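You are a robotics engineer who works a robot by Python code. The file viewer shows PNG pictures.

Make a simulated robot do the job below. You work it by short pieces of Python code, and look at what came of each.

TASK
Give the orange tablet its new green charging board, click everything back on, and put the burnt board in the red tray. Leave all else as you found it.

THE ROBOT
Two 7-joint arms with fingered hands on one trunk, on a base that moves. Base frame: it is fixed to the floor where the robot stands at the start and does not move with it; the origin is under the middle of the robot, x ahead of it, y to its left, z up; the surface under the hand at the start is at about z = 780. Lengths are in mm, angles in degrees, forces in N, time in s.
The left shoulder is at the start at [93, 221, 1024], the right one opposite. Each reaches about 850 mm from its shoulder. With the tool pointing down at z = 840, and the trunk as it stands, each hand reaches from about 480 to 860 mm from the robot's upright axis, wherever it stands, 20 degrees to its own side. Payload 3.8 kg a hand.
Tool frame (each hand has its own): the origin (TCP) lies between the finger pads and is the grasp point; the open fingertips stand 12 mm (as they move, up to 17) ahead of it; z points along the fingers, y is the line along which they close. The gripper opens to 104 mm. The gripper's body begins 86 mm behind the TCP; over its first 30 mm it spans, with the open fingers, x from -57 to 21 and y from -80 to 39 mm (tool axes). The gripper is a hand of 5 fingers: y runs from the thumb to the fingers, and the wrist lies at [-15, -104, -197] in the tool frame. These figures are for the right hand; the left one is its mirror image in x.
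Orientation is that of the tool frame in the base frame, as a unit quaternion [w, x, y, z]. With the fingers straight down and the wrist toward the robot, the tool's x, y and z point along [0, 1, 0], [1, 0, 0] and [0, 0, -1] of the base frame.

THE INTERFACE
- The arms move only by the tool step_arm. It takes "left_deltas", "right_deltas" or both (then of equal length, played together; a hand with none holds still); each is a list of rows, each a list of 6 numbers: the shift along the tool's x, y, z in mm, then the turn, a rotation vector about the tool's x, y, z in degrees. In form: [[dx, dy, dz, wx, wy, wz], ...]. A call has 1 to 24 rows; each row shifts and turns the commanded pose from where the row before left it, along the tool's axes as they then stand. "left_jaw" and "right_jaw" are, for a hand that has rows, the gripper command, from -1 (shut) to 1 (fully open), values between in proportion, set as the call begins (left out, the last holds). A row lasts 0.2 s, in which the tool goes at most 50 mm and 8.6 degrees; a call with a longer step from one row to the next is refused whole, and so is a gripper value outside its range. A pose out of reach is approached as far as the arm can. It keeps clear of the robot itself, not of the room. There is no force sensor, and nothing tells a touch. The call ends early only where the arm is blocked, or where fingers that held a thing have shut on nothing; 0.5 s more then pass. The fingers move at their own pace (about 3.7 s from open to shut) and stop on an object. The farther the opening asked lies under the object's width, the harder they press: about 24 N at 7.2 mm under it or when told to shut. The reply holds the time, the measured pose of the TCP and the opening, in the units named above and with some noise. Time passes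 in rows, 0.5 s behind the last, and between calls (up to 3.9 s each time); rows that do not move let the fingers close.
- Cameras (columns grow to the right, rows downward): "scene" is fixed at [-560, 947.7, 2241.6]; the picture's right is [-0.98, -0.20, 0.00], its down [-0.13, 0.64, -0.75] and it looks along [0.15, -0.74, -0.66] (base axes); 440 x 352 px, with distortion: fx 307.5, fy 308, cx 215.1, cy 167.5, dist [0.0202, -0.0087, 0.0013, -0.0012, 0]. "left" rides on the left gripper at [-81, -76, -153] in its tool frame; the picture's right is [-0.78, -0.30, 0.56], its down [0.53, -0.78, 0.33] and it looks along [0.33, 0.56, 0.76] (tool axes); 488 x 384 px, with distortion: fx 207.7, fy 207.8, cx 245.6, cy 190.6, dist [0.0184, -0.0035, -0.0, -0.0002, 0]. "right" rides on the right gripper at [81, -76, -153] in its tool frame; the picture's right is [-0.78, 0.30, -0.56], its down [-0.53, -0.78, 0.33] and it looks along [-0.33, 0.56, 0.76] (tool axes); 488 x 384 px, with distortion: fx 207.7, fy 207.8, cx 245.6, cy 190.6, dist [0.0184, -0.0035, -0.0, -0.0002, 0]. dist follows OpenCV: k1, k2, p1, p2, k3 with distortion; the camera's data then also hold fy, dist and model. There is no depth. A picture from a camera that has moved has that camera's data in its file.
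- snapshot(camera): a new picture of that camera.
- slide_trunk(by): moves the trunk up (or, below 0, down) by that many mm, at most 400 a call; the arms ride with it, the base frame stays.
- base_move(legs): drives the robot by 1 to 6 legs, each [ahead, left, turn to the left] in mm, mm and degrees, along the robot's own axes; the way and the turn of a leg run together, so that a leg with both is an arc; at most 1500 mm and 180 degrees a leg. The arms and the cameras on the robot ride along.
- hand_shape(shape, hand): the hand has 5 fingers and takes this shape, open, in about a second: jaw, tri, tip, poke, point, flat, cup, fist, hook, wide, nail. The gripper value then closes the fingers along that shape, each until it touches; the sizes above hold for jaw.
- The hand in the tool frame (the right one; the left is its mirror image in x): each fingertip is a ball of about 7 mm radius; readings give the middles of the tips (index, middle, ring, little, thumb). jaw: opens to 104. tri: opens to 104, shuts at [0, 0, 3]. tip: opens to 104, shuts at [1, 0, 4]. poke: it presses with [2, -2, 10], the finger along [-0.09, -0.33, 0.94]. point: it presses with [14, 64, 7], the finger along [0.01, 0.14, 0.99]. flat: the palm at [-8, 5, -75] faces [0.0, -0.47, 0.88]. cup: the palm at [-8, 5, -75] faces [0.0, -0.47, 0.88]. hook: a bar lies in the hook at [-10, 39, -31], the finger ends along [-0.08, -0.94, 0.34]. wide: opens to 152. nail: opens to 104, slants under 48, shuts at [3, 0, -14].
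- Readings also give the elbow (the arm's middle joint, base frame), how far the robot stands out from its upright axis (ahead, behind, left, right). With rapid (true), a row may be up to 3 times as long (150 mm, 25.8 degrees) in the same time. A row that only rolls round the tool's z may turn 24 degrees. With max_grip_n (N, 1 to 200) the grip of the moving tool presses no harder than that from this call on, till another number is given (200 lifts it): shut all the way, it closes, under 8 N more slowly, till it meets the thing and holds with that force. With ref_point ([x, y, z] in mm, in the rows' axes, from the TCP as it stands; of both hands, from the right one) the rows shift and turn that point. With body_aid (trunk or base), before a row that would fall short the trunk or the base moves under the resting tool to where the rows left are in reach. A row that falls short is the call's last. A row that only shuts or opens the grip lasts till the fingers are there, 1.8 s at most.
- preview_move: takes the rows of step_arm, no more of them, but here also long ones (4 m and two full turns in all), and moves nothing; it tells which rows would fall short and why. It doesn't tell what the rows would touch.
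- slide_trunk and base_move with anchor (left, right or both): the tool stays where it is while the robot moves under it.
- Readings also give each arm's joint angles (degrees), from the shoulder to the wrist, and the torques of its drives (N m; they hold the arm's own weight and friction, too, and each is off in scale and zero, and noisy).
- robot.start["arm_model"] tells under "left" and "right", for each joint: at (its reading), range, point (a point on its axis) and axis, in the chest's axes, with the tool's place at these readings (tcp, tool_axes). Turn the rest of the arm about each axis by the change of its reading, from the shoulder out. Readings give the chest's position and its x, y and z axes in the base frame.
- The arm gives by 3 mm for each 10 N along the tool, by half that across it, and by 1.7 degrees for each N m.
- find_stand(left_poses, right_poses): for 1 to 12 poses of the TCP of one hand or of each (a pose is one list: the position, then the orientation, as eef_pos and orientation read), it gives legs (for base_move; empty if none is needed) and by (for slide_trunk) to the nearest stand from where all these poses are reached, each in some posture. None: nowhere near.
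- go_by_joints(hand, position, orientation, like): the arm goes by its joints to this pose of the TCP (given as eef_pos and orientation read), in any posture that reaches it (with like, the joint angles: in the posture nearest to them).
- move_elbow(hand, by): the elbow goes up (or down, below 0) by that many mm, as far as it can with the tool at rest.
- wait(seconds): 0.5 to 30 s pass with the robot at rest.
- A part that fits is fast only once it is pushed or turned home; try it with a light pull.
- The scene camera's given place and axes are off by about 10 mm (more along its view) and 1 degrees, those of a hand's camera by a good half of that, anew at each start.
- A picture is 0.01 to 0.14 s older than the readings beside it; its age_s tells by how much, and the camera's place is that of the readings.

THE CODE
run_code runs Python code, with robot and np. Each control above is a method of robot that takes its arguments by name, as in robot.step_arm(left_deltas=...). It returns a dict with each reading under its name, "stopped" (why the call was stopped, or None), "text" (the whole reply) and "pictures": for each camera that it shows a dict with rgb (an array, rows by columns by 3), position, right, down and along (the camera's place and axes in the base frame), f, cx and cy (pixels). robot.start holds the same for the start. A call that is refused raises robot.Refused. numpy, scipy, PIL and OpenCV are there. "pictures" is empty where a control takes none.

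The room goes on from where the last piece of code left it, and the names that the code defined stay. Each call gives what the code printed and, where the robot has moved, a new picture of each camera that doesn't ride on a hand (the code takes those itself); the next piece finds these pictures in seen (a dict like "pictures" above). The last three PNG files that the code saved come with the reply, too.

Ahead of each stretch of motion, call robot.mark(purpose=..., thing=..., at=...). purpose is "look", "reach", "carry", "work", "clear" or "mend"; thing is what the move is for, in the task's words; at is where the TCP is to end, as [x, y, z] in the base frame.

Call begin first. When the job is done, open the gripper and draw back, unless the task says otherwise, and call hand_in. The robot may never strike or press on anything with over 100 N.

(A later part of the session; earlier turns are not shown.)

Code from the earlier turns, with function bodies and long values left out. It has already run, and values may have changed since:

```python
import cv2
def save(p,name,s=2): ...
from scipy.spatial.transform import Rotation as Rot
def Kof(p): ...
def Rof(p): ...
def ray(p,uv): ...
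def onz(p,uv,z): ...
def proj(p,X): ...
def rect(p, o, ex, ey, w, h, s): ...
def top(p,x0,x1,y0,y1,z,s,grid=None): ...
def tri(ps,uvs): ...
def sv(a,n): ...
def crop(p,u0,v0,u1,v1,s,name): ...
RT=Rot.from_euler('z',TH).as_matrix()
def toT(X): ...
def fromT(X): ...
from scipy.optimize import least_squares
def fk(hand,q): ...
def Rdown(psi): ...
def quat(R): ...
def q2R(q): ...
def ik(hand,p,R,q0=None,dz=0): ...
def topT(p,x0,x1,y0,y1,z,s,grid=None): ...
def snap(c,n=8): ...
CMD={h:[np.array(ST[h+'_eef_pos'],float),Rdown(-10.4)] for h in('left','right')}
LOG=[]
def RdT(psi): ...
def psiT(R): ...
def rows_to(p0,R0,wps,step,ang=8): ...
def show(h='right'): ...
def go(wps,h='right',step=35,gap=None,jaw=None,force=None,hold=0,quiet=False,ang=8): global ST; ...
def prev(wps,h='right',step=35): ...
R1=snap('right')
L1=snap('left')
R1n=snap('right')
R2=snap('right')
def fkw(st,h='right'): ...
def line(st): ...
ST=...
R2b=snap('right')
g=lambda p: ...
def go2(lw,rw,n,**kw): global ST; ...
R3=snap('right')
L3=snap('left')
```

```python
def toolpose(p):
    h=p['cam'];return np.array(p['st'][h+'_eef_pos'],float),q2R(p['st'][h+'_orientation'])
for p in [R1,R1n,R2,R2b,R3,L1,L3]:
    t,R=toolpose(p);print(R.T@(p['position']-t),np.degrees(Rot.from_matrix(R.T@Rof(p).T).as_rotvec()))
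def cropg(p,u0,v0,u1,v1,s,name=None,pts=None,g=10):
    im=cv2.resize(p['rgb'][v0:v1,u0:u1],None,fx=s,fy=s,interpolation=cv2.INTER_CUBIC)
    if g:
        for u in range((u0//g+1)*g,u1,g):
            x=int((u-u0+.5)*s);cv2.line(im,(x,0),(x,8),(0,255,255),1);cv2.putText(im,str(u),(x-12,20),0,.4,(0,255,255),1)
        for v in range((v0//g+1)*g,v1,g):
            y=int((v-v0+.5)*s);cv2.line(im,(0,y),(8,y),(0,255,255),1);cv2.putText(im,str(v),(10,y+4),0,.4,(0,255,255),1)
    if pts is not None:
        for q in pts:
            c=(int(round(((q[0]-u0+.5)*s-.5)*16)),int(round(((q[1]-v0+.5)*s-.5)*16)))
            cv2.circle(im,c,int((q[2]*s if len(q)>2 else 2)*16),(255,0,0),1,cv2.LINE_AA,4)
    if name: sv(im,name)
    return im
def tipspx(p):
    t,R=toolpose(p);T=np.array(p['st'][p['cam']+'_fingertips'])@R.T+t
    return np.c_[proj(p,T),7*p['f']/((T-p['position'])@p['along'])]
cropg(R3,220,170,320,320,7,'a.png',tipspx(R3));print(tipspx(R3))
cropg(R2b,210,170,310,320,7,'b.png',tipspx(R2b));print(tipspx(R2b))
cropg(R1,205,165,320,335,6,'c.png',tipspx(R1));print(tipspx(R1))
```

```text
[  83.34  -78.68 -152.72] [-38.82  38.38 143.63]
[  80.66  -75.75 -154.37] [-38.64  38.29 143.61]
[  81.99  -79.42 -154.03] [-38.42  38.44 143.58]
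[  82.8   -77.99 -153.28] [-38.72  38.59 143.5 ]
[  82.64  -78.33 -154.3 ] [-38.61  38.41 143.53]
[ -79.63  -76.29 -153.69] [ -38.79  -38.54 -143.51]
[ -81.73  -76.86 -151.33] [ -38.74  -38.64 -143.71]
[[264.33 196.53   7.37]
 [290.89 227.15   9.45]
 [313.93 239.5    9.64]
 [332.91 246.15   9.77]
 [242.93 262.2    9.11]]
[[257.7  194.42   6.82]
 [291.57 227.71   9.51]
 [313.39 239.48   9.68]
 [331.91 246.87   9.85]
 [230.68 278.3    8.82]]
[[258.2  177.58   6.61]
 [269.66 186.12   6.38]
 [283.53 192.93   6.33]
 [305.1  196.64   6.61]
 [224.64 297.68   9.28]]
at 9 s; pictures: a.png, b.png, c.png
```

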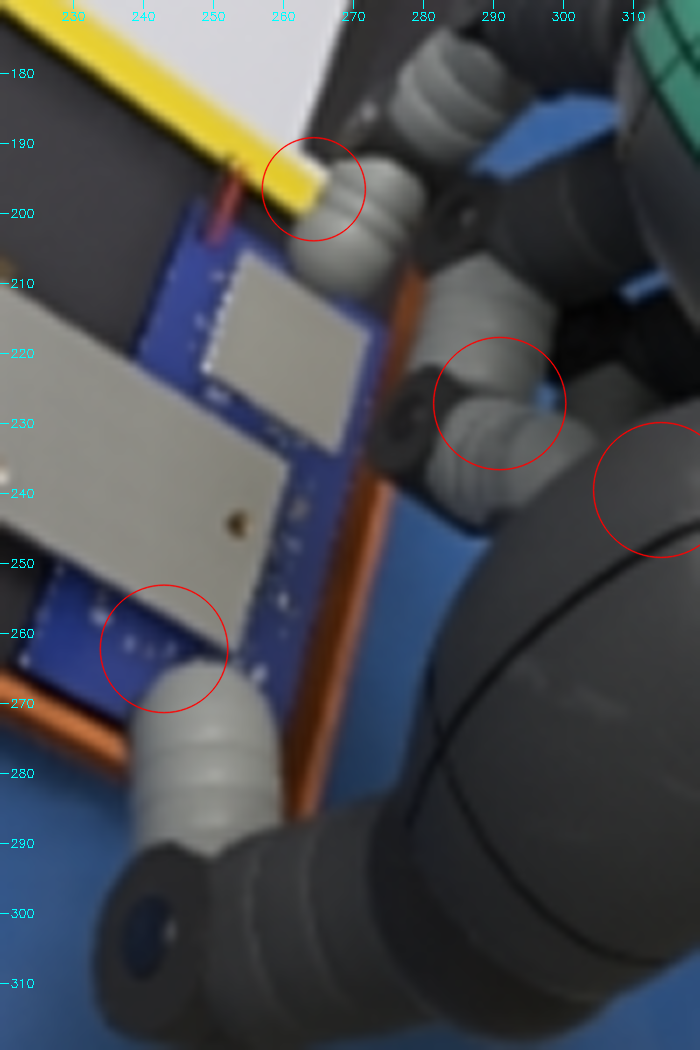

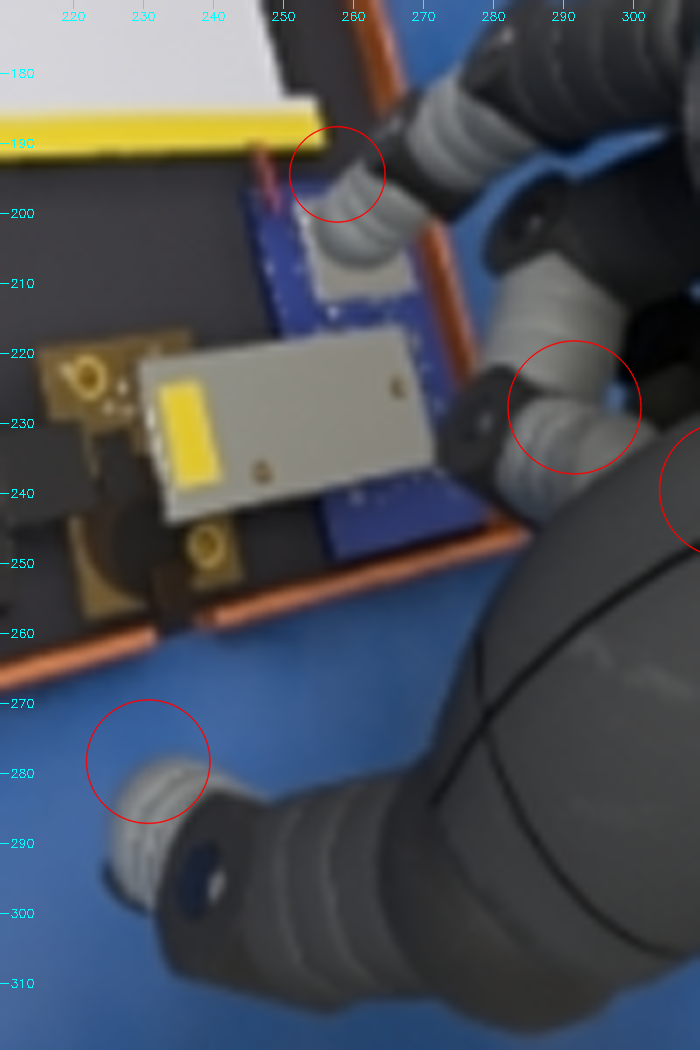

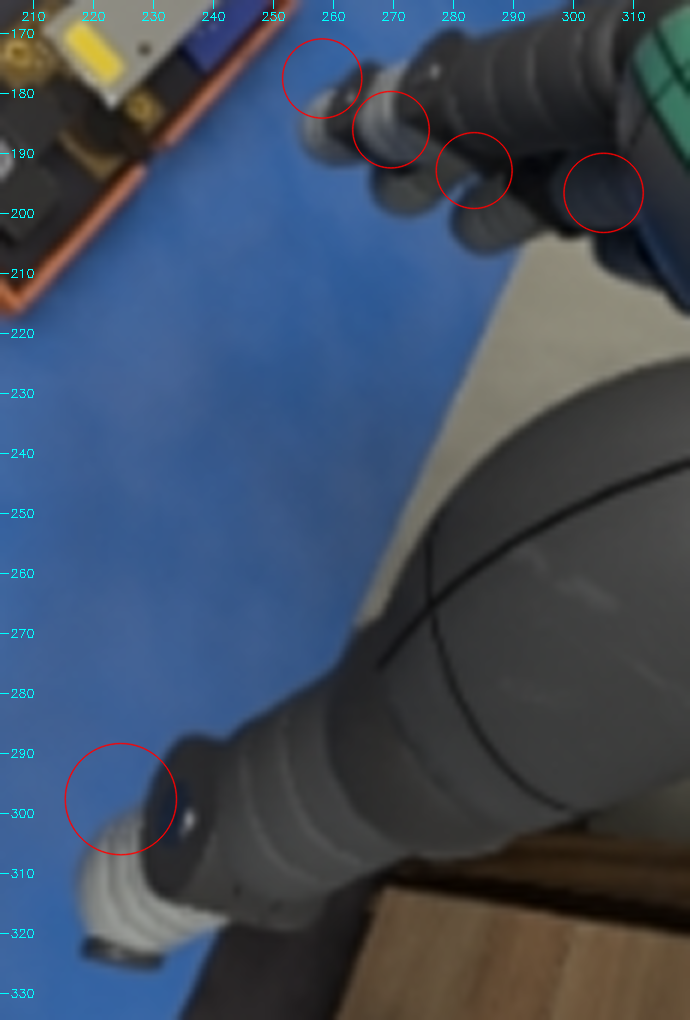

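```python
# everything below in table frame T
def toolT(p):
    t,R=toolpose(p);return toT(t),RT.T@R
M0t=np.array([81.,-76,-153]);M0R=Rot.from_rotvec(np.radians([-38.66,38.44,143.58])).as_matrix()
mount=np.zeros(6)
INTR={k:R3[k] for k in('f','fy','cx','cy','dist')}
def camfrom(t,R,m=None,d=None):
    m=mount if m is None else m
    if d is not None: t=t+d[:3];R=Rot.from_rotvec(np.radians(d[3:])).as_matrix()@R
    Rc=R@Rot.from_rotvec(np.radians(m[3:])).as_matrix()@M0R
    return dict(INTR,position=t+R@(M0t+m[:3]),right=Rc[:,0],down=Rc[:,1],along=Rc[:,2])
def C(p,m=None,d='own'):
    c=camfrom(*toolT(p),m,p.get('d') if isinstance(d,str) else d);c['rgb']=p['rgb'];c['rgbf']=p['rgbf'];return c
tipobs=[(R3,0,268.7,204.3),(R3,4,249,273.7),(R2b,0,261.2,200.7),(R2b,4,235,287.7),(R1,0,260.3,185.8),(R1,1,272.5,194),(R1,2,286,200.7),(R1,4,227.8,310)]
def tipres(m):
    c=camfrom(np.zeros(3),np.eye(3),m)
    return np.array([proj(c,p['st']['right_fingertips'][i])[0]-[u,v] for p,i,u,v in tipobs])
s=least_squares(lambda m:np.r_[tipres(m).ravel()/.7,m[:3]/5,m[3:]/.6],np.zeros(6));mount=s.x;print(mount,tipres(mount).ravel())
def c6(x,y): return (150+(x+.5)/6-.5,150+(y+.5)/6-.5)
def c2(x,y): return ((x+.5)/2-.5,(y+.5)/2-.5)
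def c7(x,y): return (210+(x+.5)/7-.5,170+(y+.5)/7-.5)
def c10(x,y): return (180+(x+.5)/10-.5,120+(y+.5)/10-.5)
V={'R1':R1,'R2':R2b,'R3':R3}
OBS={'ring1':{'R3':c6(297,305),'R2':c7(89,376),'R1':c10(281,539)},
'ring2':{'R3':c6(297,552),'R2':c7(207,546),'R1':c10(484,629)},
'h1':{'R3':c6(410,521),'R2':c7(262,473),'R1':c10(490,530)},
'h2':{'R3':c6(624,569),'R2':c7(398,388),'R1':c10(560,378)},
'label':{'R3':c6(357,422),'R2':c7(190,434),'R1':c10(404,537)},
'spk':{'R3':c6(80,235),'R2':c2(403,470),'R1':c10(206,693)},
'can':{'R3':c6(670,420),'R1':c10(441,254)},
'NL':{'R3':c2(441,145),'R2':c2(321,199),'R1':c2(183,199)},
'NR':{'R3':c2(209,421),'R2':c2(369,547),'R1':c2(415,432)},
'FL':{'R3':c2(599,286),'R2':c2(503,238),'R1':c2(346,145)},
'yel':{'R3':c2(382,300),'R2':c2(387,385),'R1':c2(351,327)},
'txt':{'R3':c2(496,283),'R2':c2(440,301),'R1':c2(339,238)},
'post':{'R3':c2(553,203),'R2':c2(425,175),'R1':c2(238,112)},
}
PT={}
def ba(sig=.35,verbose=True):
    global mount
    names=list(OBS);vs=list(V)
    for n in names:
        if n not in PT: PT[n]=tri([C(V[v]) for v in OBS[n]],[OBS[n][v] for v in OBS[n]])[0]
    x0=np.r_[mount,np.concatenate([V[v].get('d',np.zeros(6)) for v in vs]),np.concatenate([PT[n] for n in names])]
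    idx={v:[i for i,n in enumerate(names) if v in OBS[n]] for v in vs}
    ob={v:np.array([OBS[names[i]][v] for i in idx[v]]).reshape(-1,2) for v in vs}
    tp={v:toolT(V[v]) for v in vs}
    def f(x,det=False):
        m=x[:6];D=x[6:6+6*len(vs)].reshape(-1,6);X=x[6+6*len(vs):].reshape(-1,3)
        r=[tipres(m).ravel()/.8,m[:3]/5,m[3:]/.6,(D/[.5,.5,.5,.13,.13,.13]).ravel()];dd={}
        for k,v in enumerate(vs):
            if not idx[v]: continue
            e=proj(camfrom(*tp[v],m,D[k]),X[idx[v]])-ob[v];r.append(e.ravel()/sig);dd[v]=e
        return dd if det else np.concatenate(r)
    s=least_squares(f,x0,loss='soft_l1',f_scale=2)
    x=s.x;mount=x[:6]
    sd=np.sqrt(np.diag(np.linalg.inv(s.jac.T@s.jac)))
    for k,v in enumerate(vs): V[v]['d']=x[6+6*k:12+6*k]
    for k,n in enumerate(names): PT[n]=x[6+6*len(vs)+3*k:][:3]
    print('mount',mount,'sd',sd[:6]);dd=f(x,True)
    if verbose:
        for v in dd: print(v,V[v]['d'],'rms %.2f'%np.sqrt((dd[v]**2).mean()),'n',len(dd[v]))
        for k,n in enumerate(names): print(n,PT[n],sd[6+6*len(vs)+3*k:][:3],len(OBS[n]))
        print('tips',tipres(mount).ravel())
ba()
```

```text
[ 7.61  2.75  0.78 -0.32  0.03 -0.05] [-0.15  0.14 -0.84 -0.64  0.03  0.69  0.21  0.51  0.51 -0.41 -0.22 -0.25  0.24 -0.15  0.28  0.02]
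mount [ 6.89  2.45  0.88 -0.45  0.22 -0.1 ] sd [1.09 0.74 1.1  0.22 0.27 0.27]
R1 [-0.06 -0.02  0.11  0.06 -0.06 -0.04] rms 0.18 n 13
R2 [ 0.23 -0.    0.02 -0.09  0.04  0.1 ] rms 0.20 n 12
R3 [-0.17  0.02 -0.14  0.03 -0.01 -0.06] rms 0.12 n 13
ring1 [ 751.88 -486.83  789.67] [0.89 0.79 1.81] 3
ring2 [ 767.77 -525.36  790.86] [1.1  0.68 2.09] 3
h1 [ 782.5  -514.35  795.19] [1.17 0.74 2.06] 3
h2 [ 824.88 -504.91  795.12] [1.56 0.9  2.28] 3
label [ 767.91 -503.01  794.8 ] [1.02 0.75 1.92] 3
spk [ 715.84 -495.6   793.08] [0.78 0.7  1.66] 3
can [ 829.56 -470.78  791.27] [1.57 1.21 2.32] 2
NL [ 703.59 -293.36  792.11] [1.03 1.61 1.78] 3
NR [ 686.69 -533.78  791.26] [0.85 0.64 1.66] 3
FL [ 866.71 -305.33  794.13] [1.87 2.15 2.2 ] 3
yel [ 720.55 -437.29  789.85] [0.73 0.92 1.61] 3
txt [ 780.11 -372.66  790.37] [1.04 1.38 1.81] 3
post [ 807.03 -239.46  784.37] [1.66 2.42 2.22] 3
tips [-0.19  0.07 -0.88 -0.67  0.01  0.69  0.19  0.58  0.46 -0.41 -0.23 -0.24  0.27 -0.15  0.25  0.15]
at 9 s; pictures: none, as the robot has not moved
```

```python
def topv(c,cx,cy,yaw,z,w,h,s,grid=10,gamma=1):
    a=np.radians(yaw);f=np.array([np.cos(a),np.sin(a),0]);l=np.array([-np.sin(a),np.cos(a),0])
    im=rect(c,np.array([cx,cy,z])+f*h/2+l*w/2,-l,-f,w,h,s).copy()
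    if gamma!=1: im=(255*(im/255.)**gamma).astype(np.uint8)
    if grid:
        gx=np.arange(-(h//2//grid)*grid,h/2,grid);gy=np.arange(-(w//2//grid)*grid,w/2,grid)
        for x in gx:
            v=int(round((h/2-x)*s));cv2.putText(im,'%d'%x,(2,v+4),0,.4,(0,255,255),1)
            for y in gy: cv2.circle(im,(int(round((w/2-y)*s)),v),1,(0,255,255),-1)
        for y in gy: cv2.putText(im,'%d'%y,(int((w/2-y)*s)-8,12),0,.4,(0,255,255),1)
    return im
sv(np.hstack([topv(C(p),795,-505,-4,795,100,120,6) for p in (R3,R2b)]),'a.png')
sv(np.hstack([topv(C(p),740,-503,-4,791,100,120,6,gamma=.6) for p in (R3,R2b)]),'b.png')
cropg(L3,255,0,360,160,7,'c.png')
print(toT(onz(L3,[c2(584,171),c2(606,160),c2(560,68),c2(579,58)],792)))
print(toT(onz(L3,[c2(584,197),c2(621,225)],795)))
print(toT(onz(L1,[c2(633,590),c2(637,612),c2(829,351),c2(704,288)],790)))
prev([([795,-505,840],86),([550,-70,850],86),([550,-70,795],86),([550,40,795],86)])
```

```text
[[577.03  42.75 792.  ]
 [561.19  44.72 792.  ]
 [573.65 -85.52 792.  ]
 [557.39 -80.34 792.  ]]
[[581.01  69.43 795.  ]
 [564.01 107.73 795.  ]]
[[ 569.59  -88.67  790.  ]
 [ 554.2   -87.27  790.  ]
 [ 708.74 -282.2   790.  ]
 [ 804.89 -226.48  790.  ]]
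right hand would fall short: row 4 (row 4: joint 1, 2 at its end (1 is at the shoulder); short by 88.0 mm and 0.0 degrees; another posture of the arm reaches the last pose; with body_aid the robot looks for a place from which the rows are in reach)
right fingertips at the last pose, as now bent (base frame): [[539.0, -146.0, 807.0], [531.0, -182.0, 842.0], [544.0, -192.0, 851.0], [554.0, -198.0, 857.0], [509.0, -203.0, 808.0]]
at 9 s; pictures: scene, a.png, b.png, c.png
```

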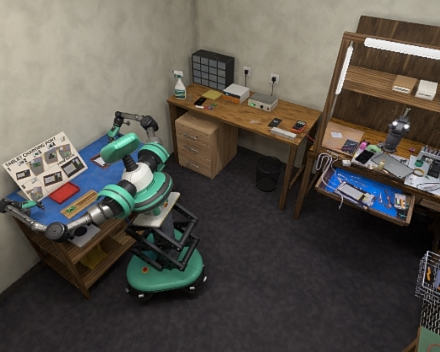

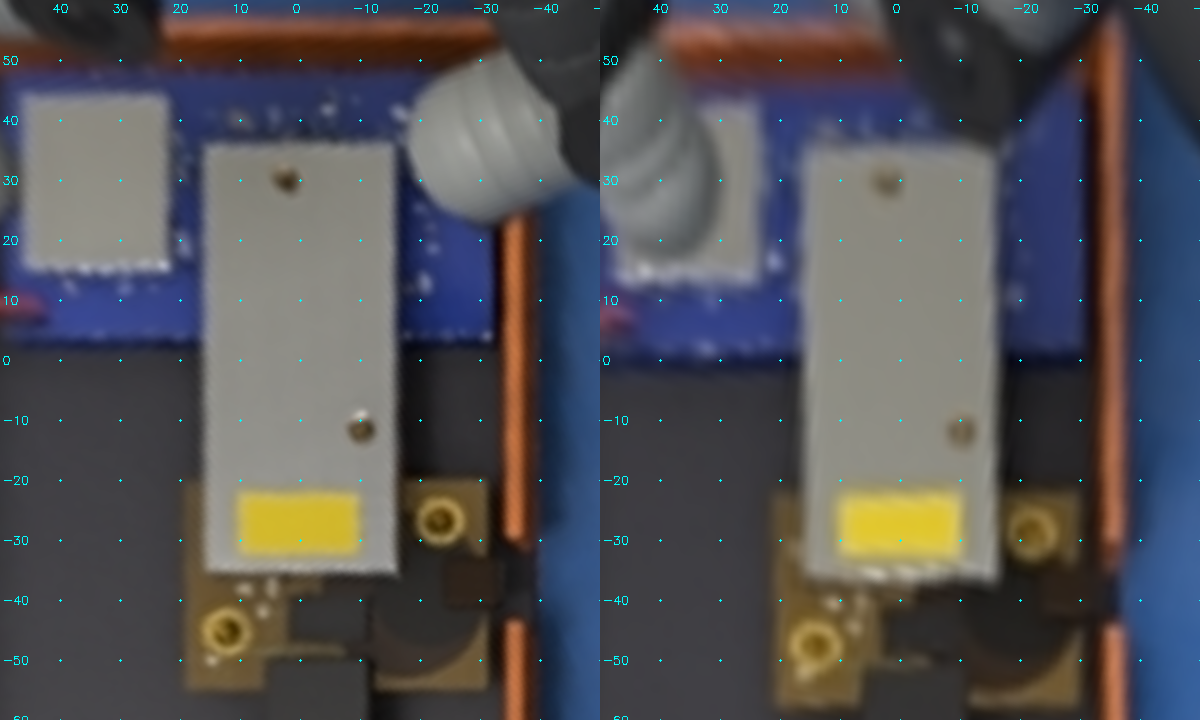

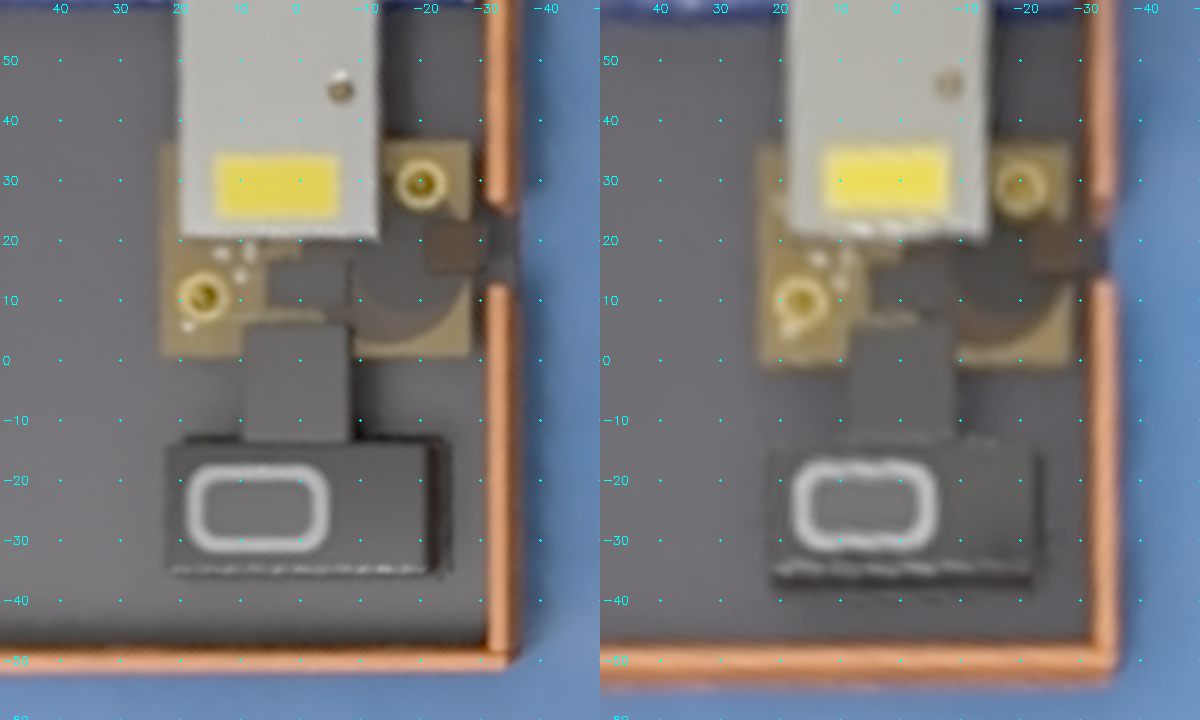

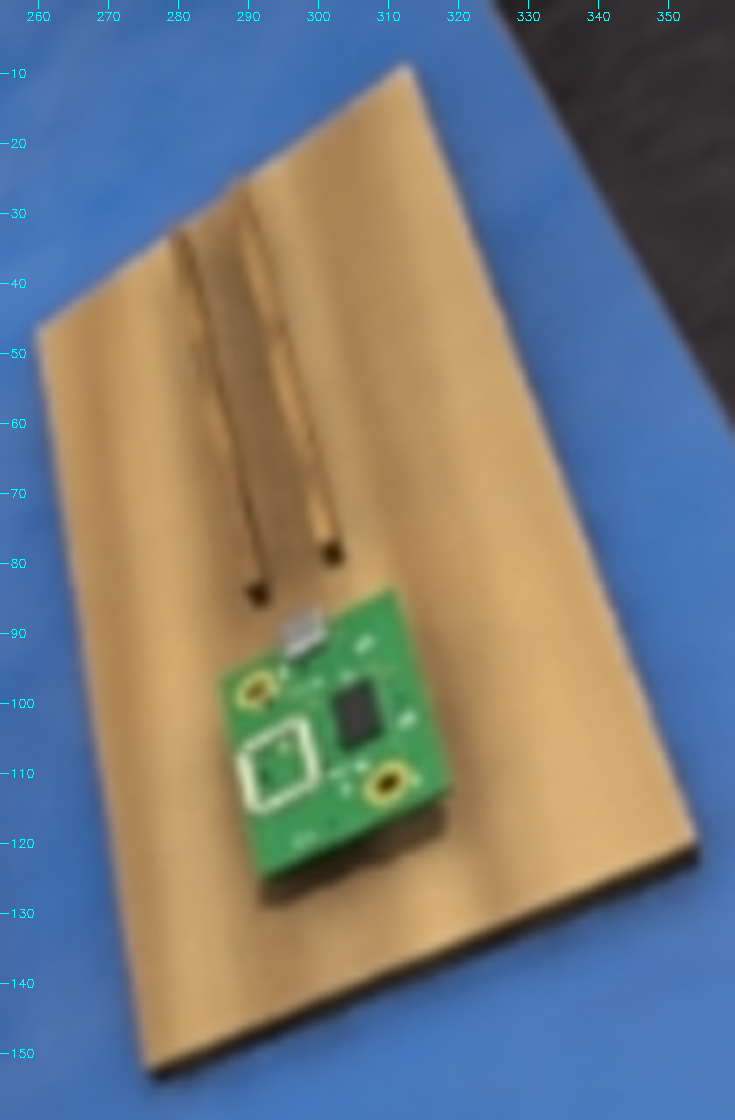

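```python
CT=lambda: camfrom(np.zeros(3),np.eye(3))
def onplane(c,uv,n,d):
    r=ray(c,uv);n=np.array(n,float);t=(d-c['position']@n)/(r@n);return c['position']+r*t[:,None]
print('thumb joint',onplane(CT(),[(240,303.5)],[1,0,0],11),'index joint',onplane(CT(),[(272,186)],[1,0,0],7.5))
print('jaw thumb joint',onplane(CT(),[(235,301)],[1,0,0],10),'nail',onplane(CT(),[(218,323)],[1,0,0],5),onplane(CT(),[(231,325)],[1,0,0],-5),onplane(CT(),[(231,325)],[1,0,0],5))
def gm(im,g=.6): return (255*(im/255.)**g).astype(np.uint8)
sv(gm(np.hstack([cropg(R1,210,280,260,335,10),cropg(L3,240,265,290,320,10),cropg(R2b,215,270,255,325,10)])),'a.png')
sv(gm(np.hstack([cropg(R1n,250,165,295,210,12),cropg(L3,205,160,250,205,12)])),'b.png')
for via in [([640,-480,850],86),([600,-450,850],86),([600,-350,850],86),([650,-500,850],50),([680,-300,850],86)]:
    print(via);prev([([795,-505,840],86),via,([560,-70,850],86),([560,30,795],86)])
```

```text
thumb joint [[ 11.   -56.08 -29.41]] index joint [[  7.5   45.1  -21.28]]
jaw thumb joint [[ 10.   -54.79 -21.14]] nail [[  5.   -68.56   0.85]] [[ -5.   -66.81  -0.15]] [[  5.   -67.54 -16.51]]
([640, -480, 850], 86)
right hand would fall short: row 4 (row 4: joint 1, 2 at its end (1 is at the shoulder); short by 83.0 mm and 0.0 degrees; another posture of the arm reaches the last pose; with body_aid the robot looks for a place from which the rows are in reach)
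right fingertips at the last pose, as now bent (base frame): [[544.0, -159.0, 807.0], [536.0, -195.0, 842.0], [549.0, -205.0, 851.0], [559.0, -211.0, 857.0], [514.0, -216.0, 808.0]]
([600, -450, 850], 86)
right hand would fall short: row 4 (row 4: joint 1, 2 at its end (1 is at the shoulder); short by 83.0 mm and 0.0 degrees; another posture of the arm reaches the last pose; with body_aid the robot looks for a place from which the rows are in reach)
right fingertips at the last pose, as now bent (base frame): [[544.0, -159.0, 807.0], [536.0, -195.0, 842.0], [549.0, -205.0, 851.0], [559.0, -211.0, 857.0], [514.0, -216.0, 808.0]]
([600, -350, 850], 86)
right hand would fall short: row 4 (row 4: joint 1, 2 at its end (1 is at the shoulder); short by 83.0 mm and 0.0 degrees; another posture of the arm reaches the last pose; with body_aid the robot looks for a place from which the rows are in reach)
right fingertips at the last pose, as now bent (base frame): [[544.0, -159.0, 807.0], [536.0, -195.0, 842.0], [549.0, -205.0, 851.0], [559.0, -211.0, 857.0], [514.0, -217.0, 808.0]]
([650, -500, 850], 50)
right hand would fall short: row 4 (row 4: joint 1, 2 at its end (1 is at the shoulder); short by 80.0 mm and 0.0 degrees; another posture of the arm reaches the last pose; with body_aid the robot looks for a place from which the rows are in reach)
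right fingertips at the last pose, as now bent (base frame): [[544.0, -159.0, 807.0], [536.0, -195.0, 842.0], [549.0, -205.0, 851.0], [559.0, -211.0, 857.0], [514.0, -216.0, 808.0]]
([680, -300, 850], 86)
right hand would fall short: row 4 (row 4: joint 1, 2 at its end (1 is at the shoulder); short by 83.0 mm and 0.0 degrees; another posture of the arm reaches the last pose; with body_aid the robot looks for a place from which the rows are in reach)
right fingertips at the last pose, as now bent (base frame): [[544.0, -159.0, 807.0], [536.0, -195.0, 842.0], [549.0, -205.0, 851.0], [559.0, -211.0, 857.0], [514.0, -216.0, 808.0]]
at 9 s; pictures: scene, a.png, b.png
```

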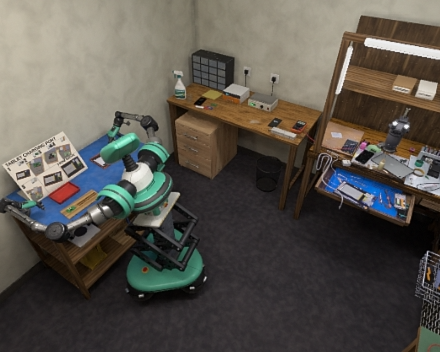

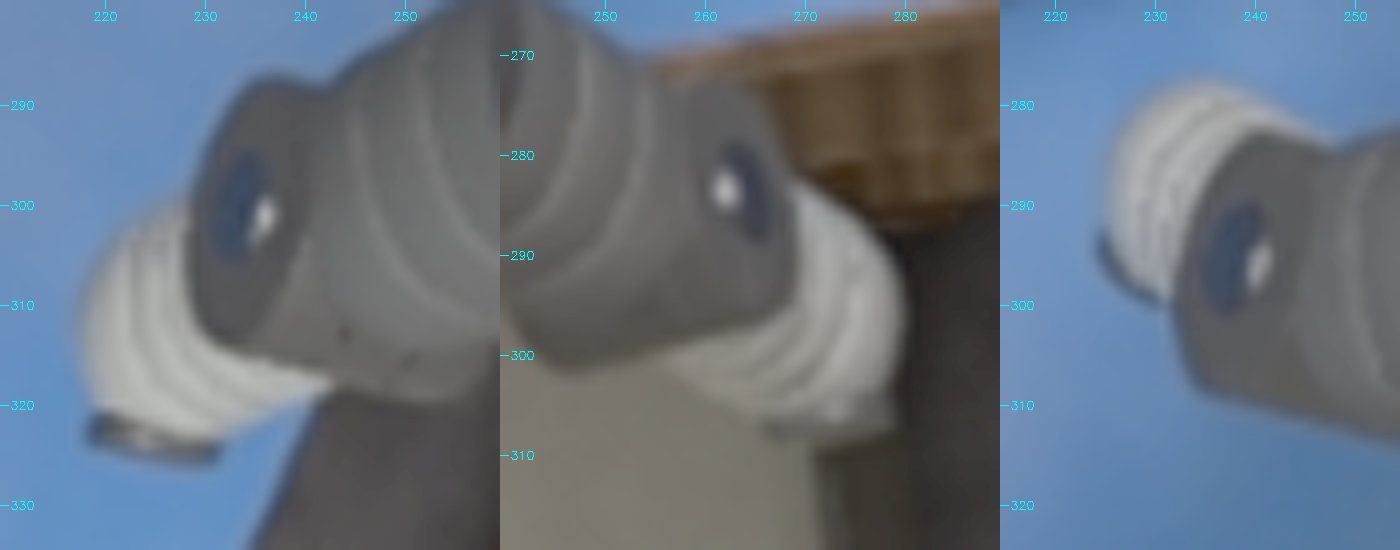

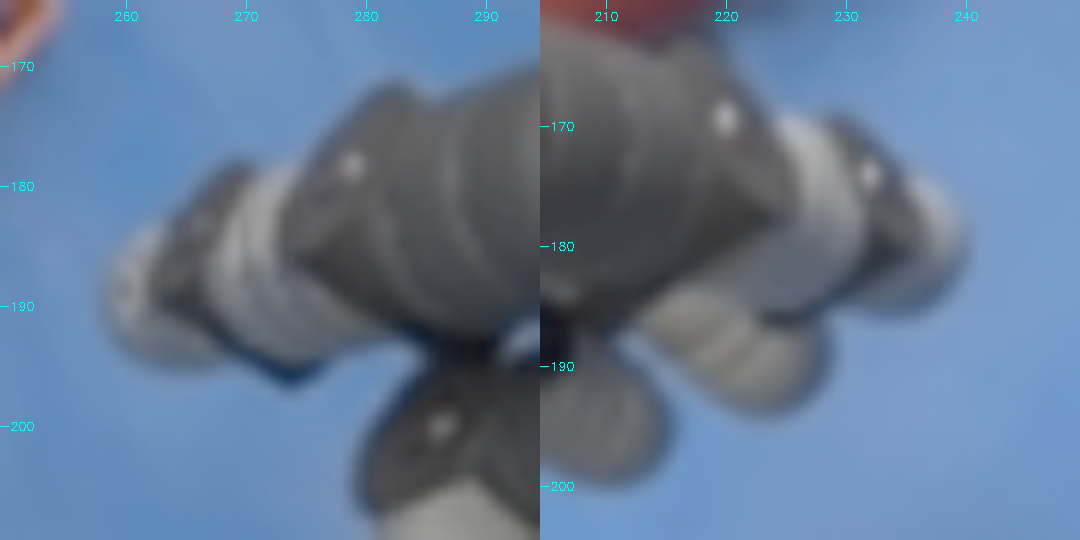

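```python
robot.mark(purpose='reach',thing='cover plate',at=list(fromT([801.5,-505.2,789])))
go([([801.5,-505.2,812],86),([801.5,-505.2,797],86,5)],step=8,gap=25)
R4=snap('right')
def tipsT(p):
    t,R=toolT(p)
    if 'd' in p: t=t+p['d'][:3];R=Rot.from_rotvec(np.radians(p['d'][3:])).as_matrix()@R
    return (np.array(p['st']['right_fingertips'])@R.T+t)[[0,4]]
def tipc(p):
    c=C(p);T=tipsT(p);return np.c_[proj(c,T),7.4*c['f']/((T-c['position'])@c['along'])]
cropg(R4,150,130,320,320,6,'a.png',list(tipc(R4))+list(proj(C(R4),list(PT.values()))))
print(tipsT(R4))
```

```text
t 11.2 right T pos [ 801.94 -506.14  796.1 ] cmd [ 801.5 -505.2  797. ] psi 86.01 rot err [ 0.    0.   -0.01] gap 25.2 stopped None
   tips [[2.6, 19.4, -13.8], [-9.2, -3.9, -46.9], [-25.1, -7.3, -55.3], [-36.6, -7.9, -62.6], [3.0, -20.7, -14.4]] 
   q [-51.9, 123.4, 43.6, 53.6, 155.3, -75.2, -95.6] tau [13.51, 2.99, 4.66, -3.44, 0.57, -0.14, 0.05]
[[ 800.69 -486.61  809.9 ]
 [ 797.5  -526.58  810.5 ]]
at 11 s; pictures: scene, a.png
```

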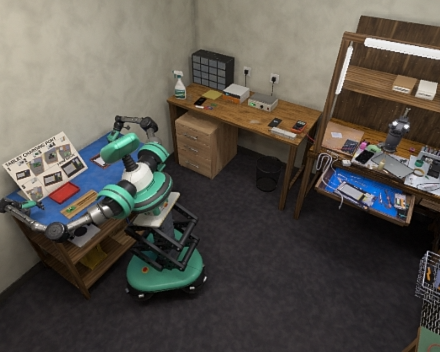

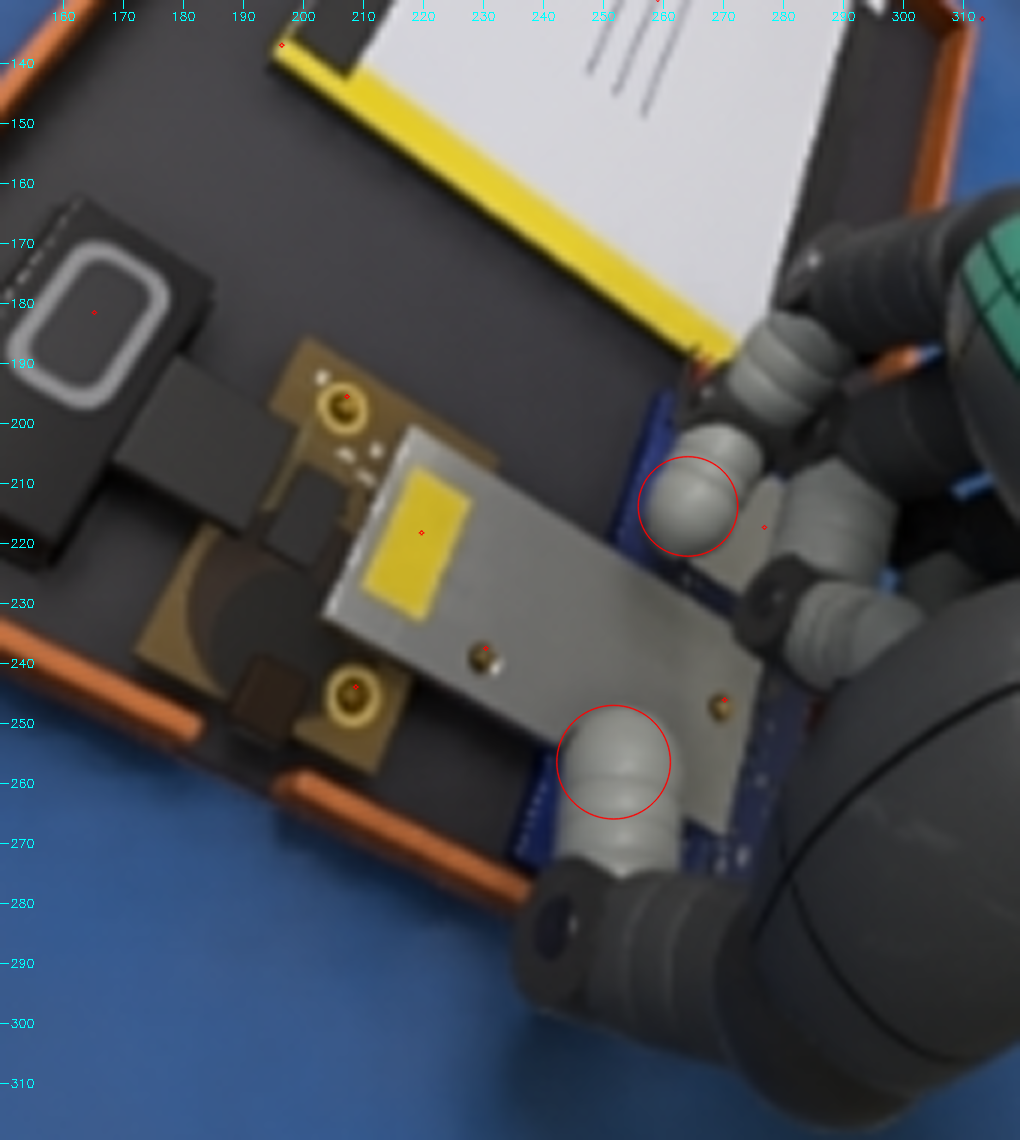

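```python
RAD={'ring1':5,'ring2':4.5,'h1':4,'h2':4,'label':11,'spk':13,'can':14,'NL':8,'NR':8,'FL':8,'yel':8,'txt':32,'post':12}
def patch(c,X,r,s):
    n=int(round(r*s));j,i=np.meshgrid(np.arange(-n,n+1),np.arange(-n,n+1))
    P=np.array(X)+np.c_[j.ravel()/s,i.ravel()/s,np.zeros(j.size)]
    uv=proj(c,P).astype(np.float32).reshape(j.shape+(2,))
    return cv2.remap(c['rgbf'],uv[...,0],uv[...,1],cv2.INTER_CUBIC)
def match(cr,Xr,cn,Xn,r,sr=5,s=5):
    a=patch(cr,Xr,r,s);b=patch(cn,Xn,r+sr,s)
    m=cv2.matchTemplate(b,a,cv2.TM_CCOEFF_NORMED);_,mx,_,(j,i)=cv2.minMaxLoc(m)
    if min(i,j)==0 or max(i,j)==len(m)-1: return None,0
    dj=.5*(m[i,j-1]-m[i,j+1])/(m[i,j-1]-2*mx+m[i,j+1]);di=.5*(m[i-1,j]-m[i+1,j])/(m[i-1,j]-2*mx+m[i+1,j])
    k=(len(m)-1)/2
    return proj(cn,np.array(Xn)+[(j+dj-k)/s,(i+di-k)/s,0])[0],mx
def addview(name,p,ref,feats=None,thr=.85,sr=5):
    V[name]=p;out=[]
    for n in (feats or list(OBS)):
        rf=[r for r in ([ref] if isinstance(ref,str) else ref) if r in OBS[n]]
        if not rf: continue
        cr=C(V[rf[0]]);Xr=onz(cr,OBS[n][rf[0]],PT[n][2])[0]
        uv,q=match(cr,Xr,C(p),Xr,RAD[n],sr)
        if q>thr: OBS[n][name]=tuple(uv);out.append('%s %.2f %s'%(n,q,(uv-proj(C(p),PT[n])[0]).round(1)))
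        else: out.append('%s x(%.2f)'%(n,q))
    print(name,'; '.join(out))
addview('R4',R4,'R3',[n for n in OBS if n!='can'])
addview('R2',R2b,'R3',['ring1','ring2','label','spk','txt'],.7)
addview('R1',R1,'R3',['ring1','ring2','label','spk','txt'],.7)
addview('R1n',R1n,'R1');addview('R2a',R2,'R2')
tipobs+=[(R4,0,264.3,213.4),(R4,4,252.3,257.2)]
ba();print(tipsT(R4))
```

```text
R4 ring1 0.95 [-0.5  1.8]; ring2 0.96 [-0.6  1.8]; h1 0.94 [-0.8  1.7]; h2 0.87 [-1.   1.4]; label 0.96 [-0.9  1.8]; spk 0.98 [-0.6  2.2]; NL 1.00 [-0.4  1.2]; NR 0.99 [-0.5  2.8]; FL 0.99 [-0.8  1.3]; yel 0.99 [-0.8  1.8]; txt 0.96 [-0.9  1.5]; post 0.98 [-0.5  1. ]
R2 ring1 0.87 [-0.2 -0. ]; ring2 0.84 [-0.3 -0.1]; label 0.92 [-0.5  0.3]; spk 0.92 [-0.2  0.3]; txt 0.93 [-0.4  0.3]
R1 ring1 0.77 [-0.1 -0.1]; ring2 x(0.68); label 0.89 [0.1 0.4]; spk 0.87 [0.2 0.2]; txt 0.92 [0.2 0.2]
R1n ring1 x(0.84); ring2 0.88 [-0.4  0.3]; h1 0.97 [-0.7  0.1]; h2 0.89 [-0.4  0.2]; label 0.99 [-0.4  0.7]; spk 0.99 [-0.4  0.6]; can 0.91 [-0.5  0.4]; NL 1.00 [-0.6  0.8]; NR 0.99 [-0.1 -0. ]; FL 1.00 [-0.5  0.6]; yel 1.00 [-0.5  0.1]; txt 0.99 [-0.6  0.3]; post 0.99 [-0.5  0.6]
R2a ring1 0.93 [ 0.1 -1.1]; ring2 0.94 [-0.1 -1. ]; h1 0.95 [-0.  -0.8]; h2 0.96 [ 0.3 -0.8]; label 0.99 [-0.2 -0.7]; spk 0.97 [ 0.1 -0.8]; NL 1.00 [ 0.7 -0.7]; NR 1.00 [-0.1 -1.5]; FL 0.99 [ 1.1 -1.2]; yel 0.99 [ 0.1 -1. ]; txt 0.96 [0.3 0.3]; post 0.99 [ 0.5 -0.7]
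mount [ 6.88  3.1   0.35 -0.25  0.34  0.03] sd [0.94 0.57 0.93 0.16 0.2  0.25]
R1 [-0.13  0.2   0.    0.06 -0.05  0.  ] rms 0.19 n 13
R2 [ 0.34  0.2  -0.02 -0.08  0.03  0.1 ] rms 0.18 n 12
R3 [ 0.06 -0.4  -0.65  0.03 -0.03 -0.1 ] rms 0.15 n 13
R4 [-0.18  0.68  0.43  0.04 -0.03 -0.09] rms 0.11 n 12
R1n [ 0.14 -0.03  0.32  0.07 -0.12 -0.02] rms 0.18 n 12
R2a [-0.22 -0.68 -0.13 -0.15  0.13  0.1 ] rms 0.24 n 12
ring1 [ 752.51 -486.3   787.4 ] [0.71 0.63 1.44] 5
ring2 [ 768.39 -525.29  788.71] [0.9  0.54 1.62] 6
h1 [ 783.31 -514.16  792.81] [0.95 0.6  1.61] 6
h2 [ 825.87 -504.86  792.94] [1.22 0.74 1.74] 6
label [ 768.22 -502.98  792.73] [0.82 0.59 1.49] 6
spk [ 715.94 -495.49  791.51] [0.63 0.54 1.29] 6
can [ 830.71 -470.49  788.82] [1.28 0.95 1.83] 3
NL [ 704.26 -291.84  790.14] [0.84 1.16 1.35] 6
NR [ 686.6  -533.71  789.78] [0.71 0.5  1.28] 6
FL [ 868.93 -303.83  791.27] [1.41 1.64 1.63] 6
yel [ 720.89 -436.6   787.92] [0.56 0.68 1.25] 6
txt [ 780.73 -372.2   788.11] [0.77 1.04 1.37] 6
post [ 808.64 -237.53  781.72] [1.3  1.78 1.63] 6
tips [-0.14  0.09 -0.84 -0.56  0.1   0.66  0.3   0.62  0.54 -0.46 -0.12 -0.33  0.41 -0.27  0.38  0.16 -0.1   0.56 -0.5  -0.55]
[[ 800.53 -485.93  810.34]
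 [ 797.28 -525.9   810.91]]
at 11 s; pictures: none, as the robot has not moved
```

```python
FIX=['NL','NR','FL','yel','txt','post']
def locate(p,ref,feats,thr=.88,sr=5,verbose=True):
    p.pop('d',None);X=[];U=[];nm=[]
    for n in feats:
        rf=[r for r in ([ref] if isinstance(ref,str) else ref) if r in OBS[n]]
        if not rf: continue
        cr=C(V[rf[0]]);uv,q=match(cr,PT[n],C(p),PT[n],RAD[n],sr)
        if q>thr: X.append(PT[n]);U.append(uv);nm.append(n)
    X=np.array(X);U=np.array(U);tp=toolT(p)
    s=least_squares(lambda d:np.r_[(proj(camfrom(*tp,None,d),X)-U).ravel()/.15,d/[.7,.7,.7,.2,.2,.2]],np.zeros(6),loss='soft_l1')
    p['d']=s.x
    if verbose: print('loc',len(nm),'rms %.2f'%(np.sqrt((s.fun[:-6]**2).mean())*.15),'tcp',tp[0]+s.x[:3],'tcp-cmd',tp[0]+s.x[:3]-toT(CMD['right'][0]),'rot',np.degrees(Rot.from_matrix(Rot.from_rotvec(np.radians(s.x[3:])).as_matrix()@tp[1]@(RT.T@CMD['right'][1]).T).as_rotvec()),'tips',tipsT(p).ravel())
def look(ref,feats,n=6):
    p=snap('right',n);locate(p,ref,feats);return p
F1=FIX+['ring1','ring2','spk']
go([([802.8,-504.7,788],86)],step=4)
p=look('R4',F1)
go([([802.8,-504.7,786],86)],step=2)
R5=look('R4',F1)
cropg(R5,190,170,310,320,7,'a.png',list(tipc(R5)))
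```

```text
t 12.2 right T pos [ 803.03 -503.3   787.7 ] cmd [ 802.8 -504.7  788. ] psi 86.15 rot err [ 0.03  0.11 -0.15] gap 25.2 stopped None
   tips [[2.6, 19.4, -13.8], [-9.2, -3.9, -46.9], [-25.1, -7.3, -55.3], [-36.6, -7.9, -62.6], [3.0, -20.7, -14.4]] 
   q [-53.3, 123.8, 43.9, 53.1, 155.8, -74.6, -96.2] tau [13.69, 2.78, 4.77, -3.17, 0.55, -0.08, 0.02]
loc 9 rms 0.13 tcp [ 802.58 -504.12  787.81] tcp-cmd [-0.22  0.58 -0.19] rot [ 0.05  0.   -0.03] tips [ 801.35 -484.6   801.63  798.14 -524.57  802.19]
t 12.7 right T pos [ 803.26 -505.16  786.3 ] cmd [ 802.8 -504.7  786. ] psi 86.01 rot err [ 0.    0.   -0.01] gap 25.3 stopped None
   tips [[2.5, 19.5, -14.7], [-9.2, -3.9, -46.9], [-25.1, -7.3, -55.3], [-36.6, -7.9, -62.6], [3.0, -20.7, -14.4]] 
   q [-53.9, 124.0, 44.0, 52.5, 156.1, -74.7, -96.6] tau [12.82, 3.0, 4.87, -3.65, 0.48, 0.03, -0.04]
loc 9 rms 0.06 tcp [ 803.41 -505.26  786.  ] tcp-cmd [ 0.61 -0.56 -0.  ] rot [ 0.01 -0.02 -0.08] tips [ 802.3  -485.64  800.7   798.94 -525.7   800.39]
at 13 s; pictures: scene, a.png
```

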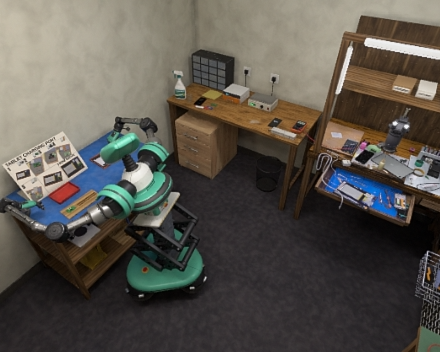

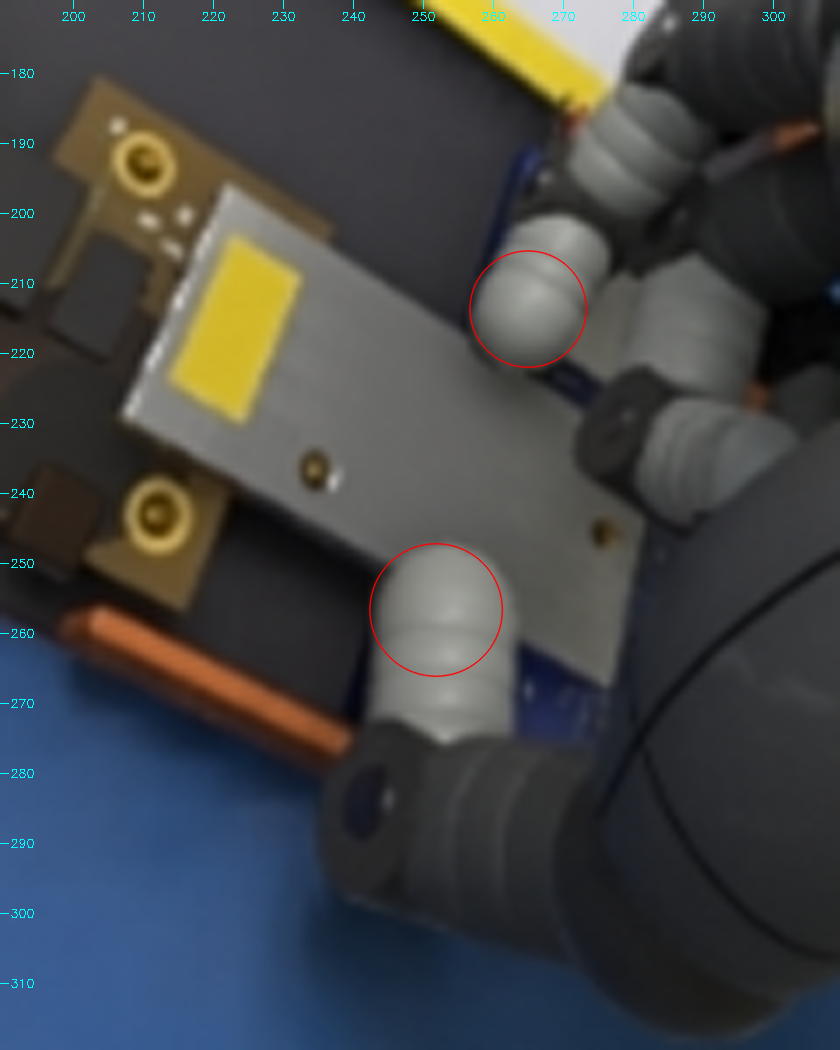

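```python
def shift(a,b,u,v,r=5,sr=4):
    A=cv2.resize(a['rgbf'][v-r:v+r+1,u-r:u+r+1],None,fx=8,fy=8,interpolation=cv2.INTER_CUBIC)
    B=cv2.resize(b['rgbf'][v-r-sr:v+r+sr+1,u-r-sr:u+r+sr+1],None,fx=8,fy=8,interpolation=cv2.INTER_CUBIC)
    m=cv2.matchTemplate(B,A,cv2.TM_CCOEFF_NORMED);_,mx,_,(j,i)=cv2.minMaxLoc(m);return (j/8-sr,i/8-sr,round(mx,2))
print(shift(R4,p,269,206),shift(R4,R5,269,206),shift(R4,p,252,272),shift(R4,R5,252,272))
go([([802.8,-504.7,784.5],86)],step=2)
R6=look('R4',F1)
print(shift(R4,R6,269,206),shift(R4,R6,252,272))
cropg(R6,190,170,310,320,7,'a.png')
```

```text
(0.125, 0.125, 0.99) (0.125, 0.125, 0.99) (0.0, 0.0, 1.0) (0.0, 0.0, 1.0)
t 13.0 right T pos [ 804.6  -505.25  784.7 ] cmd [ 802.8 -504.7  784.5] psi 86.01 rot err [-0.14 -0.09 -0.01] gap 25.3 stopped None
   tips [[2.7, 18.7, -14.8], [-9.2, -3.9, -46.9], [-25.1, -7.3, -55.3], [-36.6, -7.9, -62.6], [3.0, -20.7, -14.4]] 
   q [-54.0, 124.0, 44.1, 52.6, 156.1, -74.4, -96.6] tau [11.21, 3.29, 4.18, -2.88, 0.49, -0.18, -0.04]
loc 9 rms 0.11 tcp [ 803.45 -504.44  785.27] tcp-cmd [0.65 0.26 0.77] rot [ 0.08 -0.08 -0.09] tips [ 802.07 -485.62  800.09  798.96 -524.89  799.63]
(0.125, 0.25, 0.99) (0.0, 0.125, 1.0)
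at 13 s; pictures: scene, a.png
```

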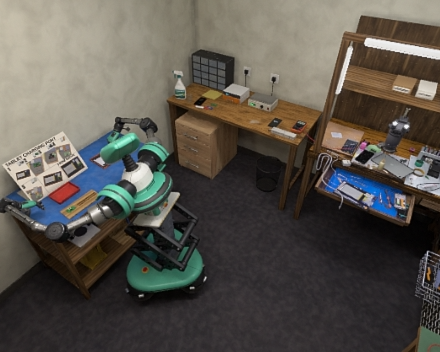

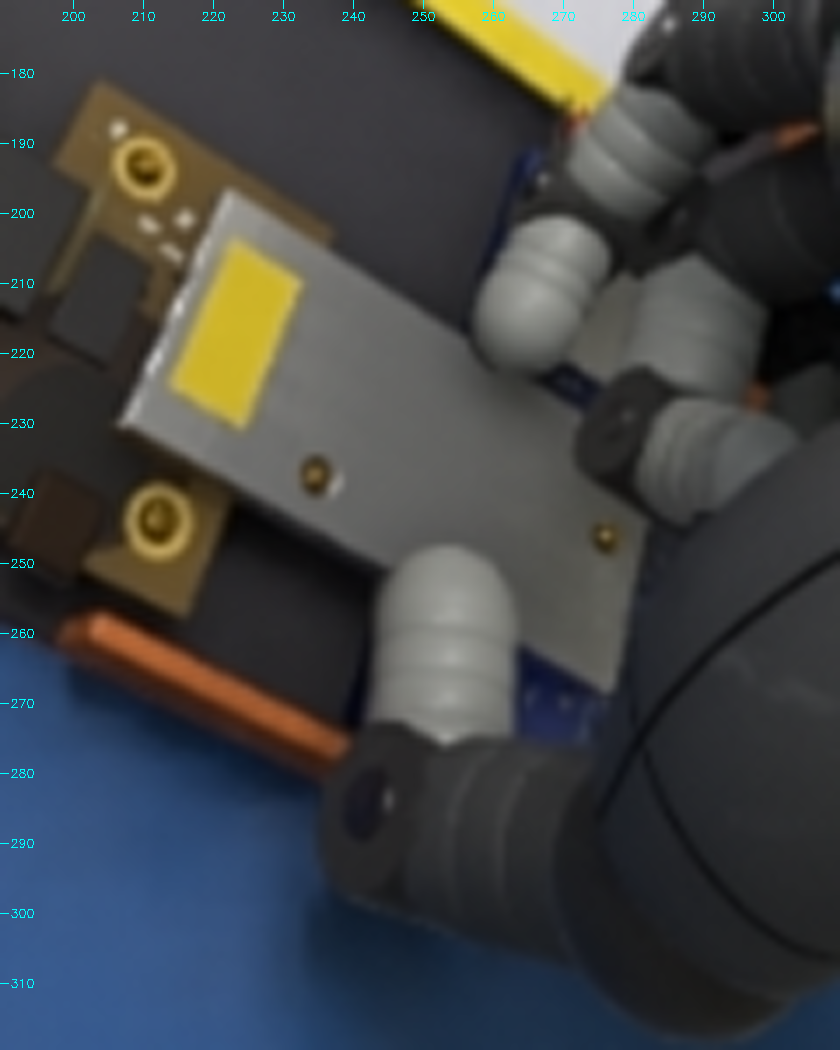

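```python
robot.mark(purpose='work',thing='cover plate',at=list(fromT([802.8,-504.7,785.5])))
go([([802.8,-504.7,785.5],86)],jaw=-1,force=12,hold=6)
R7=look('R4',F1)
cropg(R7,190,170,310,320,7,'a.png',list(tipc(R7)))
```

```text
t 16.1 right T pos [ 803.43 -505.3   786.1 ] cmd [ 802.8 -504.7  785.5] psi 86.01 rot err [-0.03 -0.11 -0.01] gap 0.0 stopped None
   tips [[5.8, 4.0, -13.7], [-9.3, -3.5, -57.1], [-25.4, -6.4, -63.9], [-37.2, -5.6, -68.5], [2.3, -7.7, -14.8]] 
   q [-53.8, 123.9, 44.0, 52.7, 156.0, -74.5, -96.5] tau [11.19, 3.05, 4.27, -3.17, 0.37, -0.22, -0.04]
loc 9 rms 0.07 tcp [ 802.87 -504.92  785.79] tcp-cmd [ 0.07 -0.22  0.29] rot [ 0.05 -0.07 -0.09] tips [ 797.35 -500.53  799.48  800.01 -512.45  800.58]
at 16 s; pictures: scene, a.png
```

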